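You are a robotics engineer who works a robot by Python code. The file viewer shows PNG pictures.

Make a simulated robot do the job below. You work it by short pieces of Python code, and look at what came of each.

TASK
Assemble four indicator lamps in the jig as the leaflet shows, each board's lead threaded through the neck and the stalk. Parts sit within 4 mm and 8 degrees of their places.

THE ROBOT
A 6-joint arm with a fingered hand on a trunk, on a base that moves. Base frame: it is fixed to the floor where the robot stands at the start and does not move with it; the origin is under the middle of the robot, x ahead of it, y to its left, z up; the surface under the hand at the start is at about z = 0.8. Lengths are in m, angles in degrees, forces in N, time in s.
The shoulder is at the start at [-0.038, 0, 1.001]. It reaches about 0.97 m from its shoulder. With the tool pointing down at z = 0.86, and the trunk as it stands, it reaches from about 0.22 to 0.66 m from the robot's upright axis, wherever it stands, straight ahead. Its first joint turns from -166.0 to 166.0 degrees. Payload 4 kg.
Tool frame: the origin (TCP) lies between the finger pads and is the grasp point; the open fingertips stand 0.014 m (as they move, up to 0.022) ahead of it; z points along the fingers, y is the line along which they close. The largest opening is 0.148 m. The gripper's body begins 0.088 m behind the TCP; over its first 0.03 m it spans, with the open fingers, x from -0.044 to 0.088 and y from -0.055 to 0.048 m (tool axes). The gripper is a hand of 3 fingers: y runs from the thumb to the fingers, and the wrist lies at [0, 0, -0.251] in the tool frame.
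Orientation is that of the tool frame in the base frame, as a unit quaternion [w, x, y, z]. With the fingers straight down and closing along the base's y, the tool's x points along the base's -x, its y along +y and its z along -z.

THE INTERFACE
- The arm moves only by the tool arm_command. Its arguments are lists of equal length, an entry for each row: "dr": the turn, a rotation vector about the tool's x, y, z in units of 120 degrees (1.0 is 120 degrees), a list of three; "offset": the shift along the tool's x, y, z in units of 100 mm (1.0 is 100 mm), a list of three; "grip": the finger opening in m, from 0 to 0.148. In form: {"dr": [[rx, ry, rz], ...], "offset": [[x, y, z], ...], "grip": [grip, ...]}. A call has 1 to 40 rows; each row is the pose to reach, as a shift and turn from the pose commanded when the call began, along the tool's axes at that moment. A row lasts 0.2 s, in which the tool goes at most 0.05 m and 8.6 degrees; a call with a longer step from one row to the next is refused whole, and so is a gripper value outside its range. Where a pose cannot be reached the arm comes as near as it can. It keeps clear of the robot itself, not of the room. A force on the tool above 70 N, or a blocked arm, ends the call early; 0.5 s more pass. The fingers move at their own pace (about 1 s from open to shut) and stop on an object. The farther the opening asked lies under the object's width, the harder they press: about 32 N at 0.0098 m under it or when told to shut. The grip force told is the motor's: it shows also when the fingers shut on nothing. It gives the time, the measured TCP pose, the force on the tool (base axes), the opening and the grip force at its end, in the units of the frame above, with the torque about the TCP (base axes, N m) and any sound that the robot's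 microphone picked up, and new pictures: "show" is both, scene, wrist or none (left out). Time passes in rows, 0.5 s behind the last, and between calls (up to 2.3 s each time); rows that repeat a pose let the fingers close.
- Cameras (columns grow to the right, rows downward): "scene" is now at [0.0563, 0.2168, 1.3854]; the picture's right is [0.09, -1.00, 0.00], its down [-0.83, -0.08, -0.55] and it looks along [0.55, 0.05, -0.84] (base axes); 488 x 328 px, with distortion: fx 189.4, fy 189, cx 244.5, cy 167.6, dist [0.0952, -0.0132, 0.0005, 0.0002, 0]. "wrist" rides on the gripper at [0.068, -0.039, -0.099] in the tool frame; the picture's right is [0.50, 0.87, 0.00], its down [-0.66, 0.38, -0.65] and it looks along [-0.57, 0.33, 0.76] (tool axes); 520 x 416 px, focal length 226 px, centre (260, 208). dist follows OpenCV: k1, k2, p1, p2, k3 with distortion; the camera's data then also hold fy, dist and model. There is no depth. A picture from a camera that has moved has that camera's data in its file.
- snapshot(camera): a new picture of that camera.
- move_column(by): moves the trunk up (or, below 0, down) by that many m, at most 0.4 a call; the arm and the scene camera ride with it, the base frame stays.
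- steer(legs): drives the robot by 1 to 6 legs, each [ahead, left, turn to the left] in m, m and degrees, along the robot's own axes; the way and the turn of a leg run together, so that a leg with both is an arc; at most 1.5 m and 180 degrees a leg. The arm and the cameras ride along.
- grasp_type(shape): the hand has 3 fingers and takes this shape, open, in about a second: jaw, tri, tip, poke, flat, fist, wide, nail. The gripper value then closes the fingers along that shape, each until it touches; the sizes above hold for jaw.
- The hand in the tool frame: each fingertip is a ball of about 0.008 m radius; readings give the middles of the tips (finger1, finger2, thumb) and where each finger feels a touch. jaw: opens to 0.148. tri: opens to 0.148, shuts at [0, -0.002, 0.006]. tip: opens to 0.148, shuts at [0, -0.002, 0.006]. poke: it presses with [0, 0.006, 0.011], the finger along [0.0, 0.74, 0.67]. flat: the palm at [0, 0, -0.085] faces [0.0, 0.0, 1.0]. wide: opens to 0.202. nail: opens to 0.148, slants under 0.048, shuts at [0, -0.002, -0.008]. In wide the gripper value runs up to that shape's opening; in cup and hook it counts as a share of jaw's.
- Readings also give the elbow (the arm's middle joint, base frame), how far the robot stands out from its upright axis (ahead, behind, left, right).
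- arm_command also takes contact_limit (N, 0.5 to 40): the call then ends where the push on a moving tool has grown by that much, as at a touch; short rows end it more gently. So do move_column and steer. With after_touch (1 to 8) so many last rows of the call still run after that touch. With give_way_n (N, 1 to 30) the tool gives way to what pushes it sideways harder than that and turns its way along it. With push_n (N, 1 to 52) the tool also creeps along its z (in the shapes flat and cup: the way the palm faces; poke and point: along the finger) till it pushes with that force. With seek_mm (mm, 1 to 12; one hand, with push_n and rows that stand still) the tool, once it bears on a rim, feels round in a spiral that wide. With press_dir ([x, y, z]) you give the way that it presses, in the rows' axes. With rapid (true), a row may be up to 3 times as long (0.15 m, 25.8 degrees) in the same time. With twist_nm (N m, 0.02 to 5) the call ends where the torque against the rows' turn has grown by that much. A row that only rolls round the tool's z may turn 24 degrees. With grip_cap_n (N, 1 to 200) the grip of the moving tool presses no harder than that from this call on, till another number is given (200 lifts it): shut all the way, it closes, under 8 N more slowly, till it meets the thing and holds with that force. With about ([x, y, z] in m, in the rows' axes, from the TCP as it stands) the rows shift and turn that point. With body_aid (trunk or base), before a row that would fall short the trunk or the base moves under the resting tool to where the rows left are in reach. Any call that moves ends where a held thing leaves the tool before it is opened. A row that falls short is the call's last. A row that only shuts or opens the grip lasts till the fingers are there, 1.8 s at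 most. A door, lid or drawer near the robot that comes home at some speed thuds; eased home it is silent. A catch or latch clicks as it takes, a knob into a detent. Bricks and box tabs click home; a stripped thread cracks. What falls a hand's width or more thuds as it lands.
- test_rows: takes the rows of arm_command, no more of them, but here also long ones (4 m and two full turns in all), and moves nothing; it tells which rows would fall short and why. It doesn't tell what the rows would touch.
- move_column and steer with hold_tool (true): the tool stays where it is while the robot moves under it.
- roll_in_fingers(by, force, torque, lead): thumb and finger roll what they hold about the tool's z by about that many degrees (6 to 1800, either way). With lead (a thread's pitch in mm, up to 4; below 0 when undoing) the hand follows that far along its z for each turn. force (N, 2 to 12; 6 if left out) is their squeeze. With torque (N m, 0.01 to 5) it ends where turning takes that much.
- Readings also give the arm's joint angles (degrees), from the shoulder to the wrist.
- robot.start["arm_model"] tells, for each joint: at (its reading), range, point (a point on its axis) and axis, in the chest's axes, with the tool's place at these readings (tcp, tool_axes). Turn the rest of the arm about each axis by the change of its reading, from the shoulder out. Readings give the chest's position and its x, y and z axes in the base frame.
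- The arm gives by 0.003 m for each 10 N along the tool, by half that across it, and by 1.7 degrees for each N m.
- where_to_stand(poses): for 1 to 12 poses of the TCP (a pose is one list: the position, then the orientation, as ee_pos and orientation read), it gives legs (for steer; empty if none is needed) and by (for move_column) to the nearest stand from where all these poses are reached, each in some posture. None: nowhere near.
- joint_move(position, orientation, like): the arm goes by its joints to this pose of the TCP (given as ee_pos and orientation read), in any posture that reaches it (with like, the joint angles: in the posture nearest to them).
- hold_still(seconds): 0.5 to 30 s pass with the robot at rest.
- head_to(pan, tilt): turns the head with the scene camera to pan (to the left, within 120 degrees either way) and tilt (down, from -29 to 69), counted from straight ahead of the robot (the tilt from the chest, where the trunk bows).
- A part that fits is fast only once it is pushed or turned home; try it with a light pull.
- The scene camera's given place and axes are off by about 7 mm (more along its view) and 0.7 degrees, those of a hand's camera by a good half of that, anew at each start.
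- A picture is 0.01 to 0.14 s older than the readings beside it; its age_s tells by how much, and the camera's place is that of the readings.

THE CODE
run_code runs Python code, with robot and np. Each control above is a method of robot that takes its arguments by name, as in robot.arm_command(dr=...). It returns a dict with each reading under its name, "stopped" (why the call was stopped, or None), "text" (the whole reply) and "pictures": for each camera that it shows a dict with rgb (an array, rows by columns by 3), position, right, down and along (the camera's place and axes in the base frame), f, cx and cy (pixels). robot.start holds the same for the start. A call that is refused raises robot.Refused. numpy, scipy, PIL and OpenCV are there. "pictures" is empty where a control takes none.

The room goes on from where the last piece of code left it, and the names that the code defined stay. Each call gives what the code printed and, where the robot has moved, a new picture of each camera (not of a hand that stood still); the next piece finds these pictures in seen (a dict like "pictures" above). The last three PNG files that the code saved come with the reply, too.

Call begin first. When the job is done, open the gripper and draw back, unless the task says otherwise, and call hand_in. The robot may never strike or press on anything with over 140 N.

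Request:
begin()

```text
The code runs in /workdir/runs/start0.
time: 0.0
ee_pos: [0.3971, 0.1411, 1.0889]
orientation: [0.0, 0.0, 1.0, -0.001]
contact_force: [-1.6, 1.1, -0.2]
torque: [0.02, 0.01, -0.01]
width: 0.1478
gripper_force: 0.1
shape: jaw
fingertips: [[0.0707, 0.041, 0.0061], [-0.071, 0.041, 0.0059], [0.0001, -0.0824, 0.0056]]
joint angles: [-21.3, 0.7, 0.0, 88.5, -4.2, 80.3, -68.4]
elbow: [0.0732, 0.0183, 1.3581]
trunk travel left (down, up): [-0.15, 0.167]
robot x, y, heading: [0.0011, 0.0023, -0.1]
stands out: [0.481, 0.316, 0.334, 0.26]
chest position: [-0.0667, -0.0012, 1.0059]
chest axes: [[0.9806, 0.0, -0.196], [0.0, 1.0, 0.0], [0.196, 0.0, 0.9806]]
head pan, tilt: [5.2, 56.7]
at 0 s; pictures: scene, wrist
```

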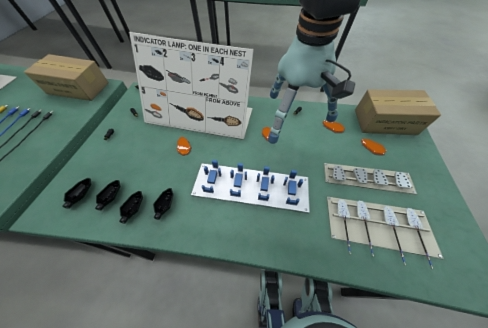

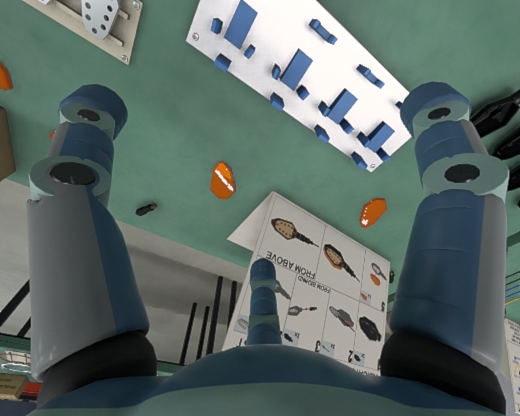

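```python
from PIL import Image
import cv2, pprint
s=robot.start
for k,v in s.items():
    if k!='pictures': print(k, ':', v)
for k,p in s['pictures'].items():
    print(k,{a:(b if a!='rgb' else b.shape) for a,b in p.items()})
def up(rgb,box=None,f=3,name='a.png'):
    im=Image.fromarray(rgb)
    if box: im=im.crop(box)
    im=im.resize((int(im.width*f),int(im.height*f)),Image.LANCZOS); im.save(name)
up(s['pictures']['scene']['rgb'],None,3,'a.png')
up(s['pictures']['scene']['rgb'],(120,25,265,145),8,'b.png')
```

```text
stopped : None
text : time: 0.0
ee_pos: [0.3971, 0.1411, 1.0889]
orientation: [0.0, 0.0, 1.0, -0.001]
contact_force: [-1.6, 1.1, -0.2]
torque: [0.02, 0.01, -0.01]
width: 0.1478
gripper_force: 0.1
shape: jaw
fingertips: [[0.0707, 0.041, 0.0061], [-0.071, 0.041, 0.0059], [0.0001, -0.0824, 0.0056]]
joint angles: [-21.3, 0.7, 0.0, 88.5, -4.2, 80.3, -68.4]
elbow: [0.0732, 0.0183, 1.3581]
trunk travel left (down, up): [-0.15, 0.167]
robot x, y, heading: [0.0011, 0.0023, -0.1]
stands out: [0.481, 0.316, 0.334, 0.26]
chest position: [-0.0667, -0.0012, 1.0059]
chest axes: [[0.9806, 0.0, -0.196], [0.0, 1.0, 0.0], [0.196, 0.0, 0.9806]]
head pan, tilt: [5.2, 56.7]
time : 0.0
ee_pos : [0.3971, 0.1411, 1.0889]
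orientation : [0.0, 0.0, 1.0, -0.001]
contact_force : [-1.6, 1.1, -0.2]
torque : [0.02, 0.01, -0.01]
width : 0.1478
gripper_force : 0.1
shape : jaw
fingertips : [[0.0707, 0.041, 0.0061], [-0.071, 0.041, 0.0059], [0.0001, -0.0824, 0.0056]]
joint angles : [-21.3, 0.7, 0.0, 88.5, -4.2, 80.3, -68.4]
elbow : [0.0732, 0.0183, 1.3581]
trunk travel left (down, up) : [-0.15, 0.167]
robot x, y, heading : [0.0011, 0.0023, -0.1]
stands out : [0.481, 0.316, 0.334, 0.26]
chest position : [-0.0667, -0.0012, 1.0059]
chest axes : [[0.9806, 0.0, -0.196], [0.0, 1.0, 0.0], [0.196, 0.0, 0.9806]]
head pan, tilt : [5.2, 56.7]
arm_model : {'at': [-21.31, 0.71, 0.0, 88.45, -4.16, 80.31, -68.35], 'range': [[-164.0, 164.0], [-84.0, 118.0], [0.0, 0.0], [2.0, 147.0], [-164.0, 164.0], [-115.0, 115.0], [-172.0, 172.0]], 'point': [[0.03, 0.0, -0.1675], [0.03, 0.0, 0.0], [0.0313, 0.0005, 0.1123], [0.0697, 0.0155, 0.3739], [0.1722, 0.0555, 0.4135], [0.3911, 0.1409, 0.417], [0.4049, 0.1409, 0.3483]], 'axis': [[0.0, 0.0, -1.0], [-0.3635, 0.9316, 0.0], [0.0, 0.0, 0.0], [-0.3635, 0.9316, 0.0], [0.9315, 0.3634, 0.0147], [-0.3615, 0.9295, -0.0726], [0.1963, -0.0002, -0.9806]], 'slides': [False, False, False, False, False, False, False], 'tcp': [0.4403, 0.1408, 0.1712], 'tool_axes': [[-0.9806, 0.0002, -0.1963], [0.0002, 1.0, -0.0002], [0.1963, -0.0002, -0.9806]]}
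scene {'position': array([0.0563, 0.2168, 1.3854]), 'right': array([ 0.091 , -0.9959,  0.    ]), 'down': array([-0.8327, -0.0761, -0.5484]), 'along': array([ 0.5461,  0.0499, -0.8362]), 'f': 189.4, 'cx': 244.5, 'cy': 167.6, 'fy': 189.0, 'dist': array([ 0.0952, -0.0132,  0.0005,  0.0002,  0.    ]), 'model': 'radial', 'age_s': 0.045, 'rgb': (328, 488, 3)}
wrist {'position': array([0.3298, 0.1014, 1.1868]), 'right': array([-5.004e-01,  8.657e-01, -5.000e-04]), 'down': array([0.6541, 0.3785, 0.6549]), 'along': array([ 0.5672,  0.3274, -0.7557]), 'f': 225.8, 'cx': 260.0, 'cy': 208.0, 'age_s': 0.05, 'rgb': (416, 520, 3)}
at 0 s; pictures: a.png, b.png
```

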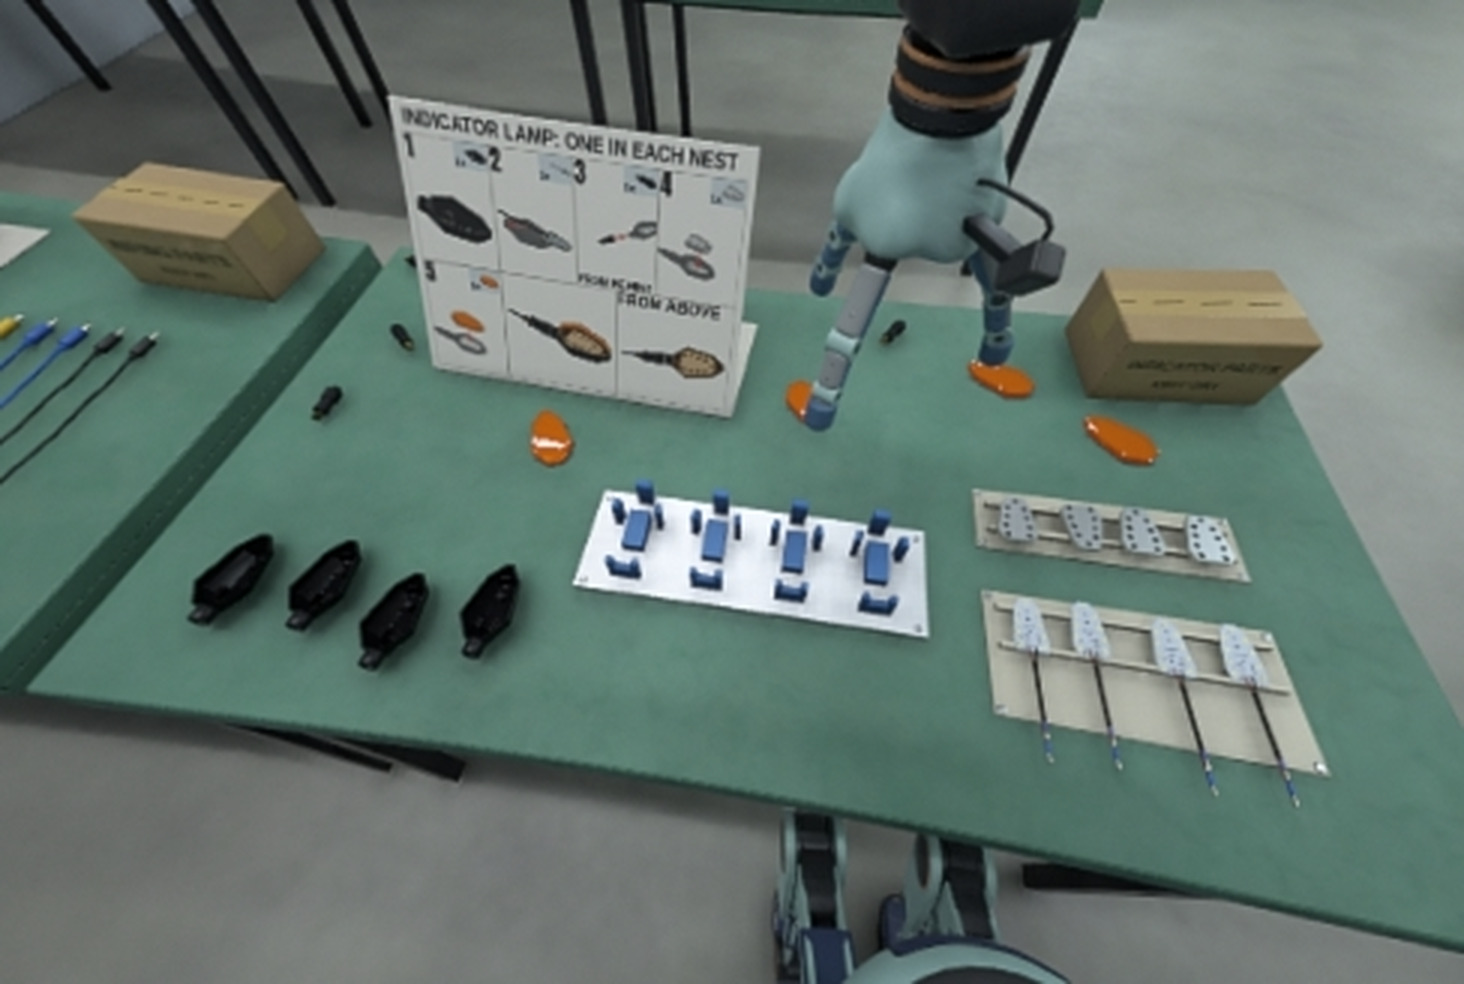

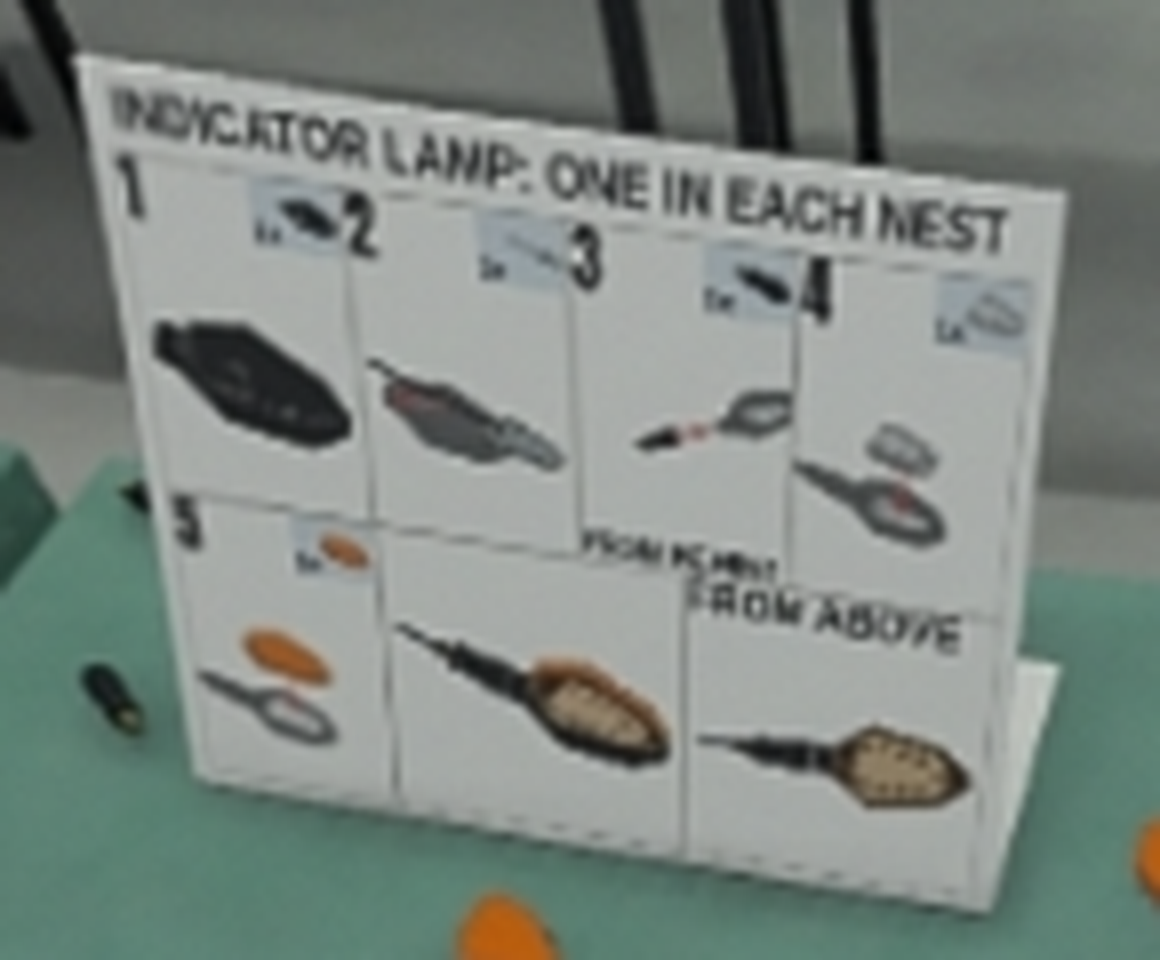

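```python
lib = r'''
import numpy as np, cv2, time
from PIL import Image, ImageDraw
from scipy.spatial.transform import Rotation as Rot
np.set_printoptions(precision=4,suppress=True,linewidth=160)
def q2R(q): return Rot.from_quat([q[1],q[2],q[3],q[0]]).as_matrix()
def R2q(R):
    q=Rot.from_matrix(R).as_quat(); return [float(q[3]),float(q[0]),float(q[1]),float(q[2])]
def Rz(a): return Rot.from_euler('z',a,degrees=True).as_matrix()
def Ry(a): return Rot.from_euler('y',a,degrees=True).as_matrix()
def Rx(a): return Rot.from_euler('x',a,degrees=True).as_matrix()
RD=np.diag([-1.,1,-1])
def unit(v):
    v=np.array(v,float); return v/np.linalg.norm(v)
def camR(p): return np.array([p['right'],p['down'],p['along']]).T
def ray(p,u,v):
    if 'dist' in p and p['dist'] is not None:
        K=np.array([[p['f'],0,p['cx']],[0,p.get('fy',p['f']),p['cy']],[0,0,1]])
        x,y=cv2.undistortPoints(np.array([[[u,v]]],float),K,np.array(p['dist']))[0,0]
    else: x,y=(u-p['cx'])/p['f'],(v-p['cy'])/p['f']
    return unit(camR(p)@np.array([x,y,1]))
def onz(p,u,v,z):
    d=ray(p,u,v); o=np.array(p['position']); return o+d*(z-o[2])/d[2]
def proj(p,X):
    X=np.atleast_2d(np.array(X,float)); c=(X-np.array(p['position']))@camR(p)
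    x=c[:,0]/c[:,2]; y=c[:,1]/c[:,2]
    if 'dist' in p and p['dist'] is not None:
        k1,k2,p1,p2,k3=p['dist']; r2=x*x+y*y; g=1+k1*r2+k2*r2**2+k3*r2**3
        x,y=x*g+2*p1*x*y+p2*(r2+2*x*x), y*g+p1*(r2+2*y*y)+2*p2*x*y
    return np.stack([x*p['f']+p['cx'],y*p.get('fy',p['f'])+p['cy']],1)
def tri(obs):
    A=np.zeros((3,3));b=np.zeros(3)
    for p,u,v in obs:
        d=ray(p,u,v);M=np.eye(3)-np.outer(d,d);A+=M;b+=M@np.array(p['position'])
    X=np.linalg.solve(A,b)
    return X,[np.round(proj(p,X)[0]-[u,v],1).tolist() for p,u,v in obs]
def up(rgb,box=None,f=3,name='a.png',gamma=1.0):
    if isinstance(rgb,dict): rgb=rgb['rgb']
    if gamma!=1.0: rgb=(255*(rgb/255.)**gamma).astype(np.uint8)
    im=Image.fromarray(rgb)
    if box: im=im.crop(box)
    im=im.resize((int(im.width*f),int(im.height*f)),Image.BICUBIC)
    if name: im.save(name)
    return im
'''
open('lib.py','w').write(lib); exec(lib)
sc=robot.start['pictures']['scene']
pts={'jig':[(605,490),(927,532),(928,636),(574,585)],'hous':[(232,578),(325,583),(393,618),(490,610)],'lens':[(551,438),(805,400),(1002,380),(1122,440)],
'stalk':[(327,402),(401,337),(411,262),(893,332)],'refl':[(1016,520),(1082,526),(1141,531),(1208,539)],'board':[(1030,625),(1090,630),(1173,648),(1243,655)],
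'leadtip':[(1050,760),(1119,767),(1215,793),(1297,805)],'leaflet':[(435,368),(732,415),(757,325)],'table':[(28,690),(1464,945),(400,250),(1250,325)],'box':[(1092,400),(1255,403)]}
for k,v in pts.items():
    print(k,[onz(sc,u/3,w/3,0.8)[:2].round(3).tolist() for u,w in v])
print([x for x in dir(robot) if not x.startswith('_')])
```

```text
jig [[0.443, 0.413], [0.418, 0.021], [0.29, 0.032], [0.313, 0.419]]
hous [[0.293, 0.779], [0.295, 0.683], [0.261, 0.597], [0.277, 0.5]]
lens [[0.519, 0.5], [0.618, 0.168], [0.678, -0.103], [0.579, -0.232]]
stalk [[0.55, 0.804], [0.684, 0.762], [0.856, 0.814], [0.768, 0.04]]
refl [[0.445, -0.083], [0.443, -0.155], [0.443, -0.217], [0.439, -0.283]]
board [[0.313, -0.073], [0.315, -0.132], [0.304, -0.206], [0.305, -0.268]]
leadtip [[0.183, -0.064], [0.185, -0.122], [0.174, -0.196], [0.174, -0.258]]
leaflet [[0.628, 0.693], [0.582, 0.267], [0.767, 0.246]]
table [[0.171, 0.888], [0.092, -0.331], [0.884, 0.842], [0.809, -0.455]]
box [[0.647, -0.213], [0.655, -0.408]]
['Refused', 'start']
at 0 s; pictures: none, as the robot has not moved
```

```python
lib2 = r'''
class S: pass
st=S(); st.r=robot.start; st.grip=0.148; st.log=[]
PICS={}
def upd(r):
    st.r=r; return r
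def pose():
    return np.array(st.r['ee_pos'],float), q2R(st.r['orientation'])
def brief(r=None):
    r=r or st.r
    print('t',r.get('time'),'pos',r['ee_pos'],'q',r['orientation'],'F',r['contact_force'],'w',r['width'],'gf',r['gripper_force'],'stop:',r['stopped'])
    known=('time','ee_pos','orientation','contact_force','torque','width','gripper_force','shape','fingertips','joint angles','elbow','trunk travel','robot x','stands out','chest ','head pan')
    for l in r['text'].split('\n'):
        if l and not l.startswith(known): print('   >',l)
def mkrows(wps,p0=None,R0=None,step=0.03,astep=7.0,g0=None):
    """wps: list of (p,R,grip[,minrows])"""
    if p0 is None: p0,R0=pose()
    dr=[];off=[];gr=[]
    pp,RR=p0,R0; gg=st.grip if g0 is None else g0
    for w in wps:
        p,R,g=w[:3]
        p=pp if p is None else np.array(p,float); R=RR if R is None else R; g=gg if g is None else g
        rv=Rot.from_matrix(RR.T@R).as_rotvec()
        n=max(1,int(np.ceil(np.linalg.norm(p-pp)/step-1e-6)),int(np.ceil(np.degrees(np.linalg.norm(rv))/astep-1e-6)))
        if len(w)>3: n=max(n,w[3])
        for i in range(1,n+1):
            t=i/n; pi=pp+(p-pp)*t; Ri=RR@Rot.from_rotvec(rv*t).as_matrix()
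            dr.append((np.degrees(Rot.from_matrix(R0.T@Ri).as_rotvec())/120).tolist()); off.append((R0.T@(pi-p0)/0.1).tolist()); gr.append(float(g))
        pp,RR,gg=p,R,g
    return dict(dr=dr,offset=off,grip=gr)
def path(wps,step=0.03,astep=7.0,show=None,quiet=False,**kw):
    rows=mkrows(wps,step=step,astep=astep)
    if show: kw['show']=show
    r=robot.arm_command(**rows,**kw); st.grip=rows['grip'][-1]; upd(r)
    if not quiet or r['stopped']: brief(r)
    return r
def go(p=None,R=None,g=None,step=0.03,astep=7.0,**kw):
    return path([(p,R,g)],step=step,astep=astep,**kw)
def test(wps,step=0.04,astep=8):
    r=robot.test_rows(**mkrows(wps,step=step,astep=astep)); return r['text']
def snap(name=None,cam='wrist'):
    r=robot.snapshot(camera=cam); p=dict(r['pictures'][cam]); p['tp'],p['tR']=pose(); p['cam']=cam
    p['tips']=st.r.get('fingertips')
    if name: PICS[name]=p
    return p
CAMP=np.array([0.068,-0.039,-0.099])
_w=robot.start['pictures']['wrist']; _R0=q2R(robot.start['orientation'])
CAMR=_R0.T@camR(_w); CAMP=_R0.T@(np.array(_w['position'])-np.array(robot.start['ee_pos']))
'''
open('lib2.py','w').write(lib2); exec(lib2)
print(CAMP,CAMR)
R=Ry(-35)@Rz(-30)@RD
print(R@CAMR[:,2], R[:,2])
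for cp in ([0.36,0.36,1.0],[0.36,0.55,1.0]):
    p=np.array(cp)-R@CAMP
    print(p,test([(p,R,None)]))
```

```text
[ 0.0673 -0.0399 -0.0978] [[ 0.5004 -0.6541 -0.5672]
 [ 0.8657  0.3772  0.3289]
 [-0.0012 -0.6557  0.755 ]]
[ 0.9702  0.0012 -0.2424] [ 0.5736  0.     -0.8192]
[0.4802 0.3609 0.9647] every row is in reach
fingertips at the last pose, as now bent (base frame): [[0.451, 0.432, 0.936], [0.552, 0.361, 1.007], [0.451, 0.29, 0.936]]
[0.4802 0.5509 0.9647] every row is in reach
fingertips at the last pose, as now bent (base frame): [[0.451, 0.622, 0.936], [0.552, 0.551, 1.007], [0.451, 0.48, 0.936]]
at 0 s; pictures: scene, wrist
```

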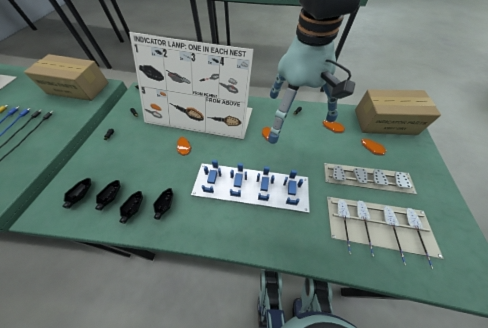

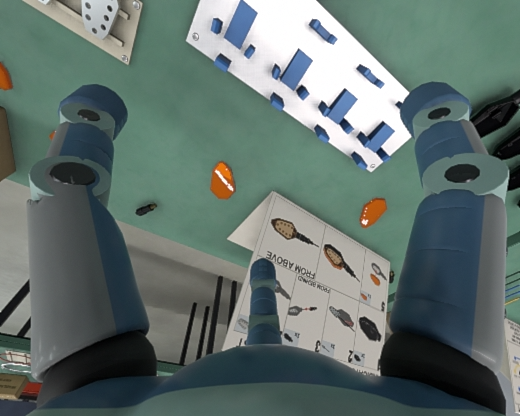

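```python
R=Ry(-30)@Rz(-30)@RD
p=np.array([0.36,0.38,1.05])-R@CAMP
print(p)
go(p,R)
a=snap('leaf1'); up(np.rot90(a['rgb'],2).copy(),None,2.5,'a.png')
```

```text
[0.4767 0.3809 1.0044]
t 2.3 pos [0.4762, 0.3816, 1.0034] q [0.249, 0.252, 0.933, 0.066] F [-0.5, -0.3, -0.9] w 0.1478 gf 0.1 stop: None
   > joints allow a turn about the tool's z of: [160.0, -170.0]
at 2 s; pictures: scene, wrist, a.png
```

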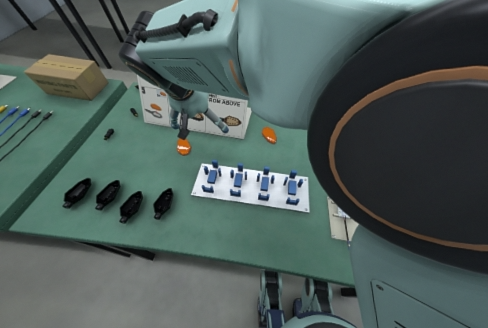

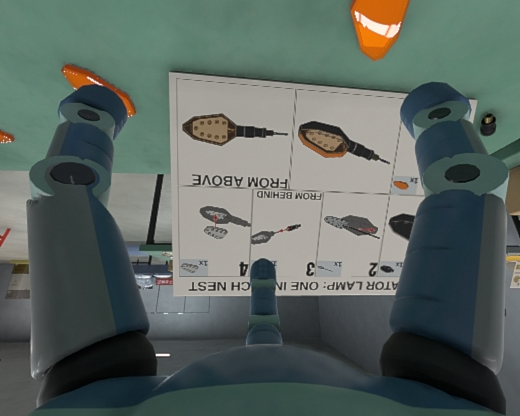

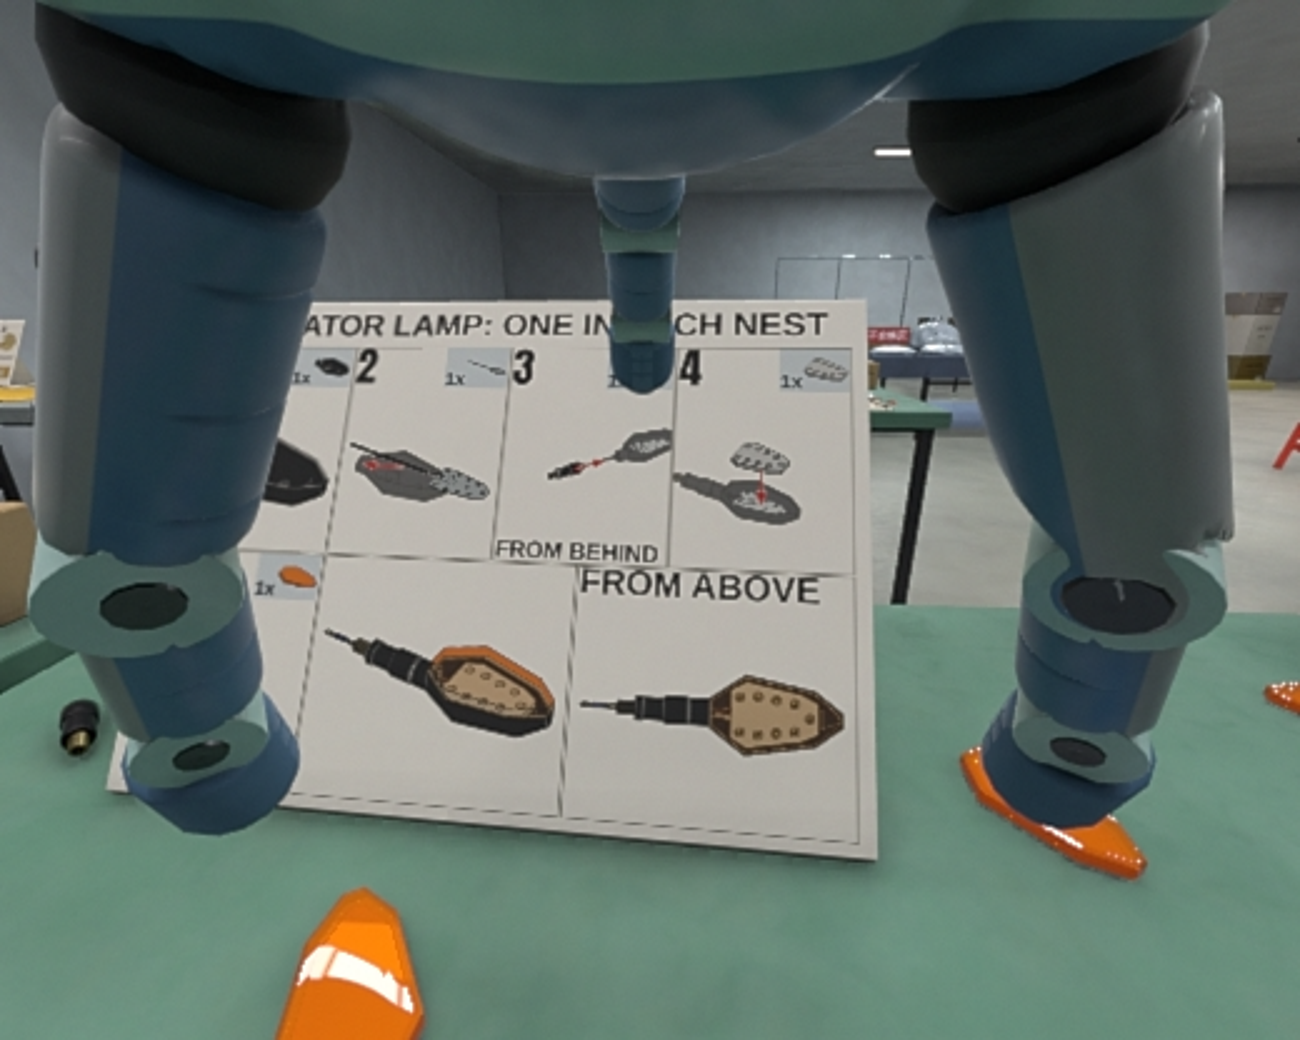

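```python
sc=robot.start['pictures']['scene']; w0=robot.start['pictures']['wrist']; a=PICS['leaf1']
print(tri([(sc,732/3,415/3),(w0,274,192),(a,520-877/2.5,416-858/2.5)]))
print(tri([(sc,760/3,147/3),(a,520-866/2.5,416-300/2.5)]))
print(tri([(sc,435/3,368/3),(a,520-107/2.5,416-790/2.5)]))
print(st.r['text'])
```

```text
(array([0.5649, 0.2687, 0.8082]), [[-0.8, 1.7], [-1.0, 1.3], [-1.5, 3.7]])
(array([0.7302, 0.2485, 1.0635]), [[0.3, 0.4], [0.7, 0.6]])
(array([0.6108, 0.6823, 0.8093]), [[-0.1, 1.4], [-2.0, 4.4]])
time: 2.3
ee_pos: [0.4762, 0.3816, 1.0034]
orientation: [0.249, 0.252, 0.933, 0.066]
contact_force: [-0.5, -0.3, -0.9]
torque: [0.01, 0.02, -0.01]
width: 0.1478
gripper_force: 0.1
shape: jaw
fingertips: [[0.0707, 0.041, 0.0061], [-0.071, 0.041, 0.0059], [0.0001, -0.0824, 0.0056]]
joint angles: [-48.3, 20.4, 0.0, 83.3, -38.0, 53.0, 5.7]
elbow: [0.1379, 0.1255, 1.3099]
joints allow a turn about the tool's z of: [160.0, -170.0]
trunk travel left (down, up): [-0.15, 0.167]
robot x, y, heading: [0.0011, 0.0023, -0.1]
stands out: [0.563, 0.316, 0.464, 0.26]
chest position: [-0.0667, -0.0013, 1.0059]
chest axes: [[0.9806, 0.0, -0.196], [0.0, 1.0, 0.0001], [0.196, -0.0001, 0.9806]]
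head pan, tilt: [5.2, 56.7]
at 2 s; pictures: none, as the robot has not moved
```

```python
A=np.array([0.5649,0.2687,0.8082]);B=np.array([0.7302,0.2485,1.0635]);C=np.array([0.6108,0.6823,0.8093])
nL=unit(np.cross(B-A,C-A)); print(nL)
tips=np.array([[0.071,0.041,0.014],[-0.071,0.041,0.014],[0,-0.082,0.014]])
def lp(p,u,v):
    d=ray(p,u,v);o=p['position'];return o+d*((A-o)@nL)/(d@nL)
P2=lp(a,520-420/2.5,416-470/2.5);P3=lp(a,520-600/2.5,416-460/2.5);PA=lp(a,520-720/2.5,416-710/2.5);PB=lp(a,520-450/2.5,416-680/2.5)
print(P2,P3,PA,PB)
R=Ry(-35)@Rz(-30)@RD
d=R@CAMR@unit([0,-0.35,1])
for nm,P in (('l23',(P2+P3)/2),('lA',PA),):
    for dist in np.arange(0.12,0.3,0.005):
        p=P-d*dist-R@CAMP
        T=p+tips@R.T
        if ((T-A)@nL).min()>0.03 and T[:,2].min()>0.85: break
    print(dist,p,test([(p,R,None)]))
    go(p,R); x=snap(nm); up(np.rot90(x['rgb'],2).copy(),(90,150,430,416),4,nm+'.png')
```

```text
[-0.8326  0.091   0.5463]
[0.6954 0.5207 0.9652] [0.6883 0.4099 0.9728] [0.6057 0.3439 0.8579] [0.6254 0.4914 0.8633]
0.19500000000000006 [0.6491 0.4659 1.0408] would fall short: row 5 (row 5: the arm is stretched; short by 0.037 m and 1.0 degrees; the last pose is in reach with the trunk moved by 0.1 m; with body_aid the robot looks for a place from which the rows are in reach)
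fingertips at the last pose, as now bent (base frame): [[0.62, 0.537, 1.014], [0.721, 0.466, 1.085], [0.621, 0.395, 1.014]]
t 4.1 pos [0.617, 0.4488, 1.0344] q [0.282, 0.245, 0.924, 0.079] F [0.0, -0.3, 0.2] w 0.1478 gf 0.1 stop: None
   > out of reach, approached as far as the arm can: row 6 (row 6: the arm is stretched; short by 0.009 m and 0.0 degrees)
   > joints allow a turn about the tool's z of: [190.0, -150.0]
0.19500000000000006 [0.563  0.3445 0.9298] every row is in reach
fingertips at the last pose, as now bent (base frame): [[0.534, 0.416, 0.902], [0.635, 0.345, 0.973], [0.534, 0.274, 0.902]]
t 6.0 pos [0.5645, 0.345, 0.9314] q [0.292, 0.247, 0.921, 0.077] F [-0.5, 0.1, 0.8] w 0.1478 gf 0.0 stop: None
   > joints allow a turn about the tool's z of: [160.0, -180.0]
at 6 s; pictures: scene, wrist, l23.png, lA.png
```

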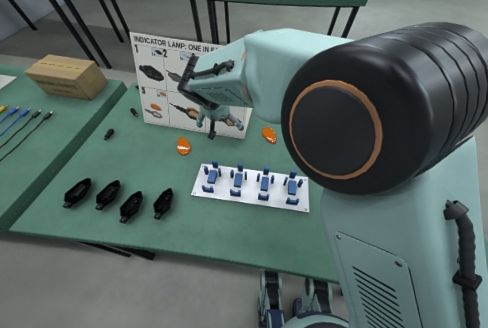

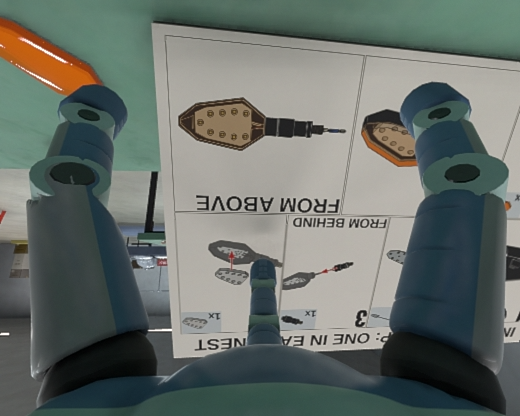

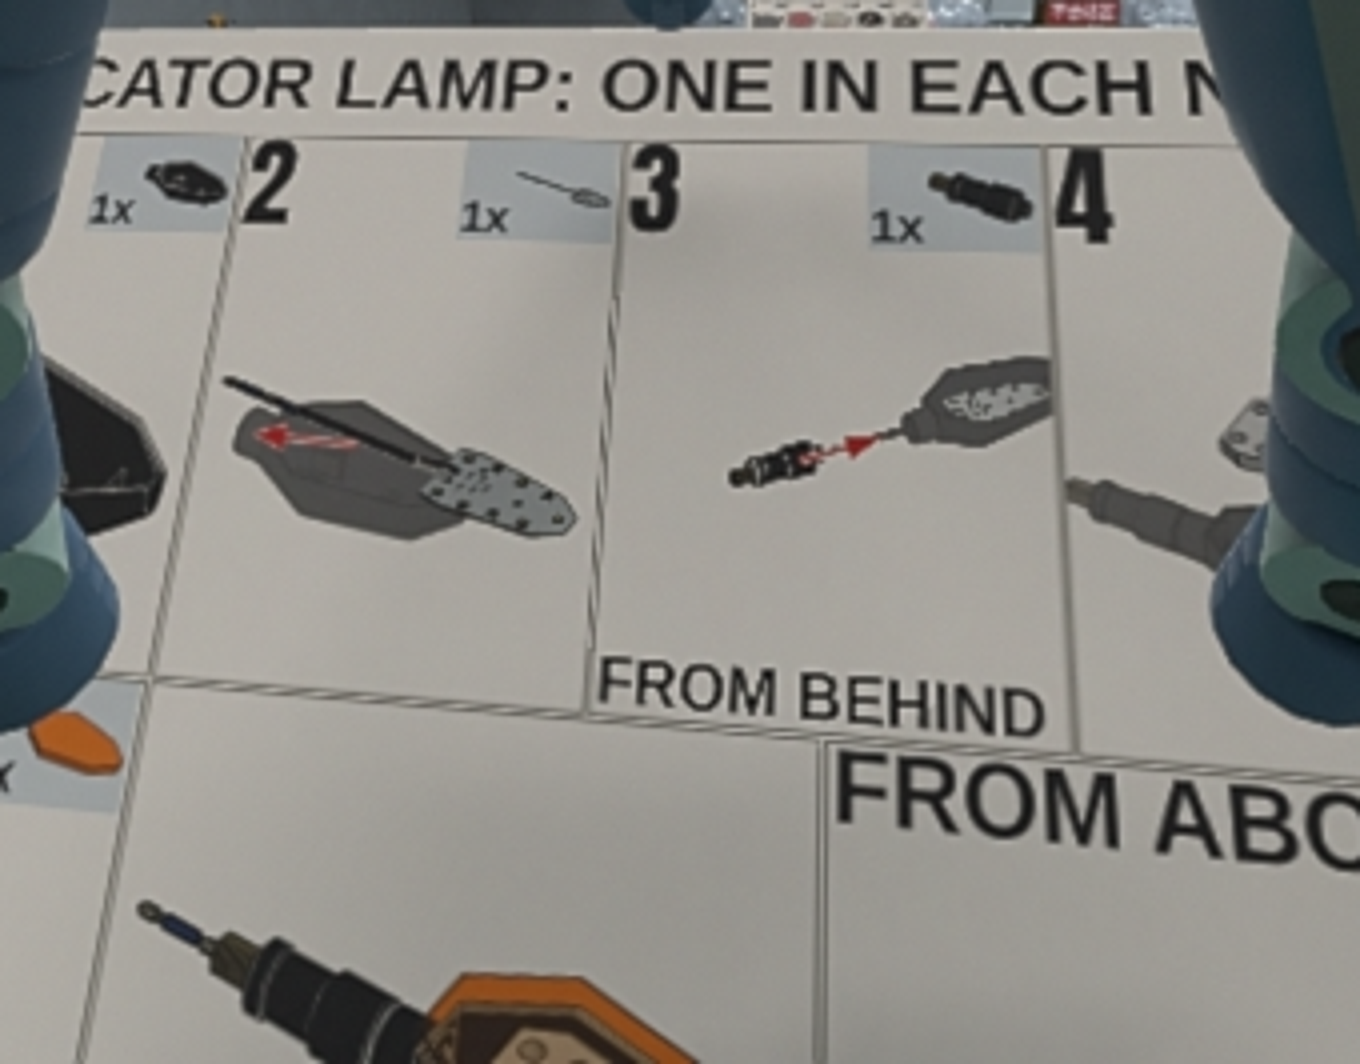

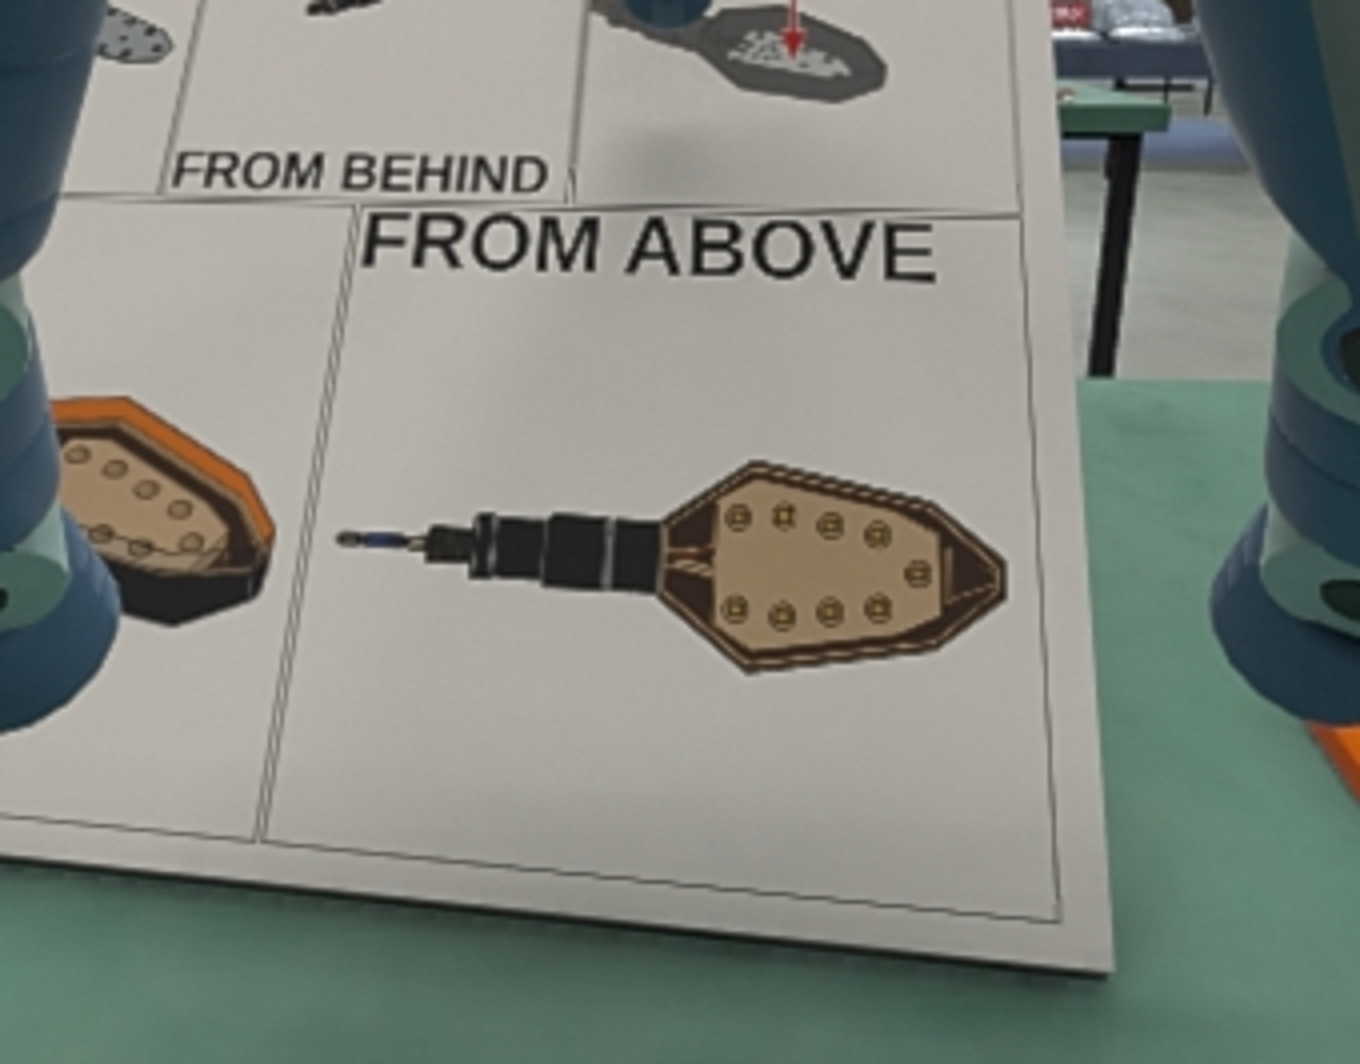

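```python
lib3=r'''
def viewpose(P,yaw,tilt,dist,px=(260,150)):
    """tool pose: tool down turned by yaw, then tilted by tilt so the camera looks more straight down; P appears at px at distance dist"""
    R0=Rz(yaw)@RD
    ax=R0@CAMR[:,0]
    R=Rot.from_rotvec(ax*np.radians(tilt)).as_matrix()@R0
    d=R@CAMR@unit([(px[0]-260)/225.8,(px[1]-208)/225.8,1])
    return np.array(P)-d*dist-R@CAMP,R
TIPS=np.array([[0.071,0.041,0.006],[-0.071,0.041,0.006],[0,-0.082,0.006]])
def lowest(p,R): return (p+TIPS@R.T)[:,2].min()-0.009
'''
open('lib3.py','w').write(lib3); exec(lib3)
p,R=viewpose([0.36,0.2,0.81],-30,20,0.2); print(p,R@CAMR[:,2],lowest(p,R))
path([([0.45,0.3,1.0],None,None),(p,R,None)])
a=snap('jig1'); up(a,None,2.5,'a.png')
```

```text
[0.3772 0.2007 0.89  ] [ 0.3579  0.0013 -0.9337] 0.8473318717987249
t 9.0 pos [0.377, 0.2, 0.8901] q [-0.167, 0.256, 0.951, -0.043] F [0.7, -0.6, -0.2] w 0.1478 gf 0.0 stop: None
   > joints allow a turn about the tool's z of: [210.0, -130.0]
at 9 s; pictures: scene, wrist, a.png
```

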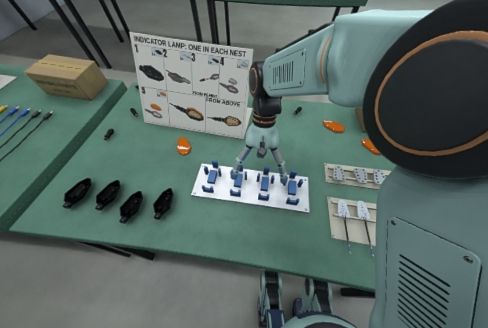

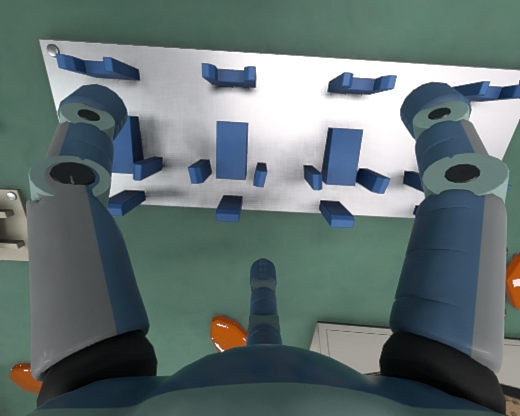

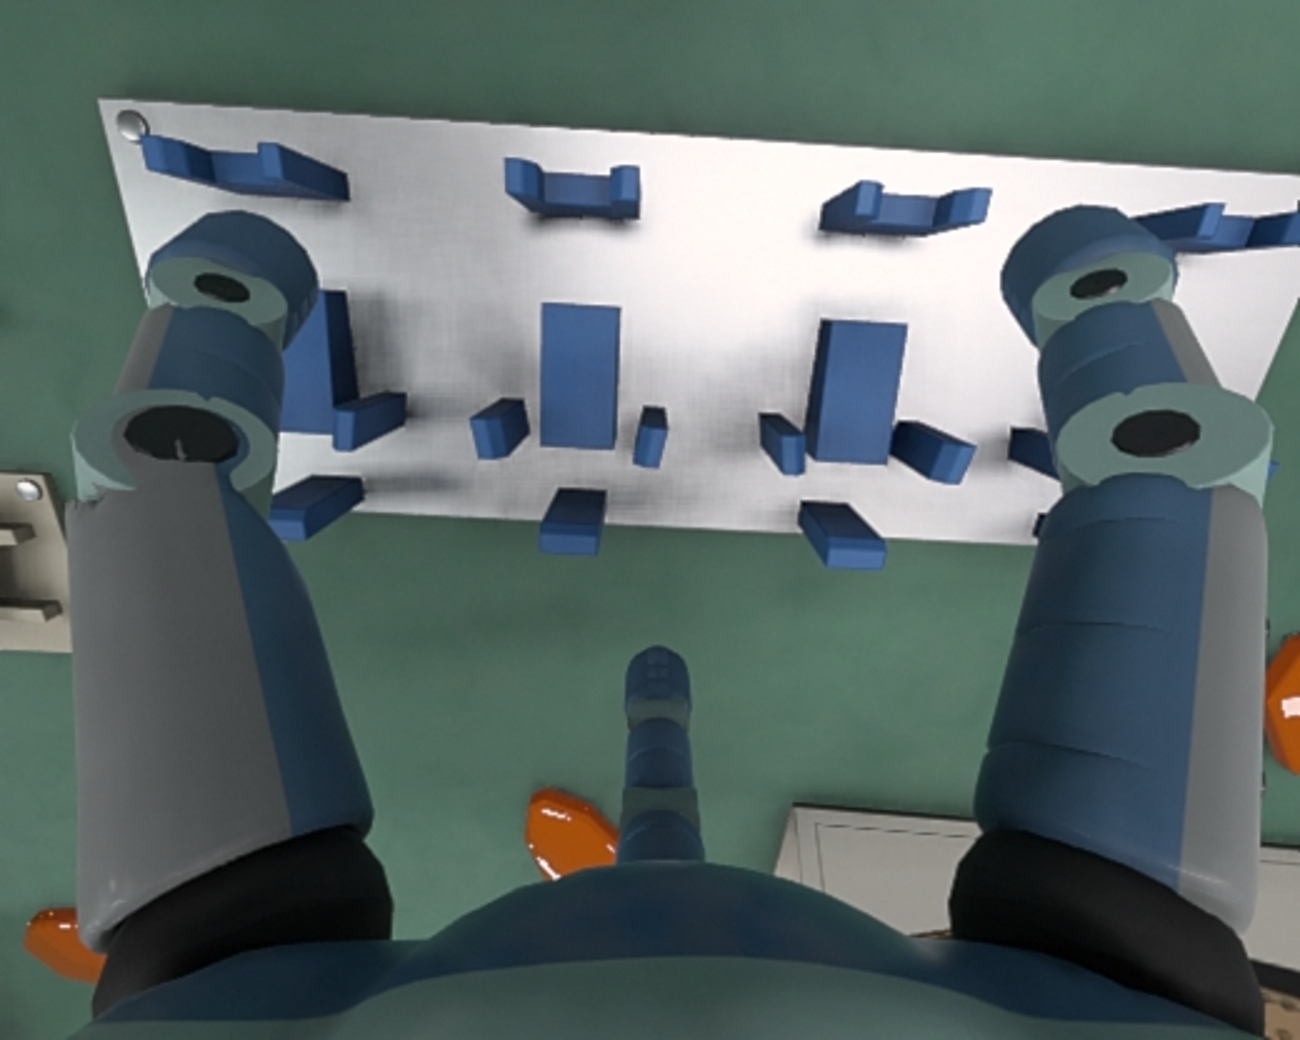

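```python
p,R=viewpose([0.44,-0.15,0.815],-30,20,0.2); print(p,lowest(p,R))
path([([0.38,0.15,0.94],None,None),(p+[0,0,0.03],R,None),(p,R,None)])
a=snap('r1'); up(a,None,2.5,'a.png')
p,R=viewpose([0.29,-0.13,0.815],-30,20,0.2); print(p,lowest(p,R))
go(p,R)
a=snap('b1'); up(a,None,2.5,'b.png')
```

```text
[ 0.4572 -0.1493  0.895 ] 0.8523318717987248
t 12.4 pos [0.4568, -0.147, 0.895] q [-0.169, 0.256, 0.951, -0.046] F [-0.5, 0.8, 0.1] w 0.1478 gf 0.0 stop: None
   > joints allow a turn about the tool's z of: [240.0, -90.0]
[ 0.3072 -0.1293  0.895 ] 0.8523318717987248
t 14.1 pos [0.3086, -0.1313, 0.8959] q [-0.165, 0.256, 0.951, -0.046] F [0.9, 0.3, -0.1] w 0.1478 gf 0.1 stop: None
   > joints allow a turn about the tool's z of: [250.0, -90.0]
at 14 s; pictures: scene, wrist, a.png, b.png
```

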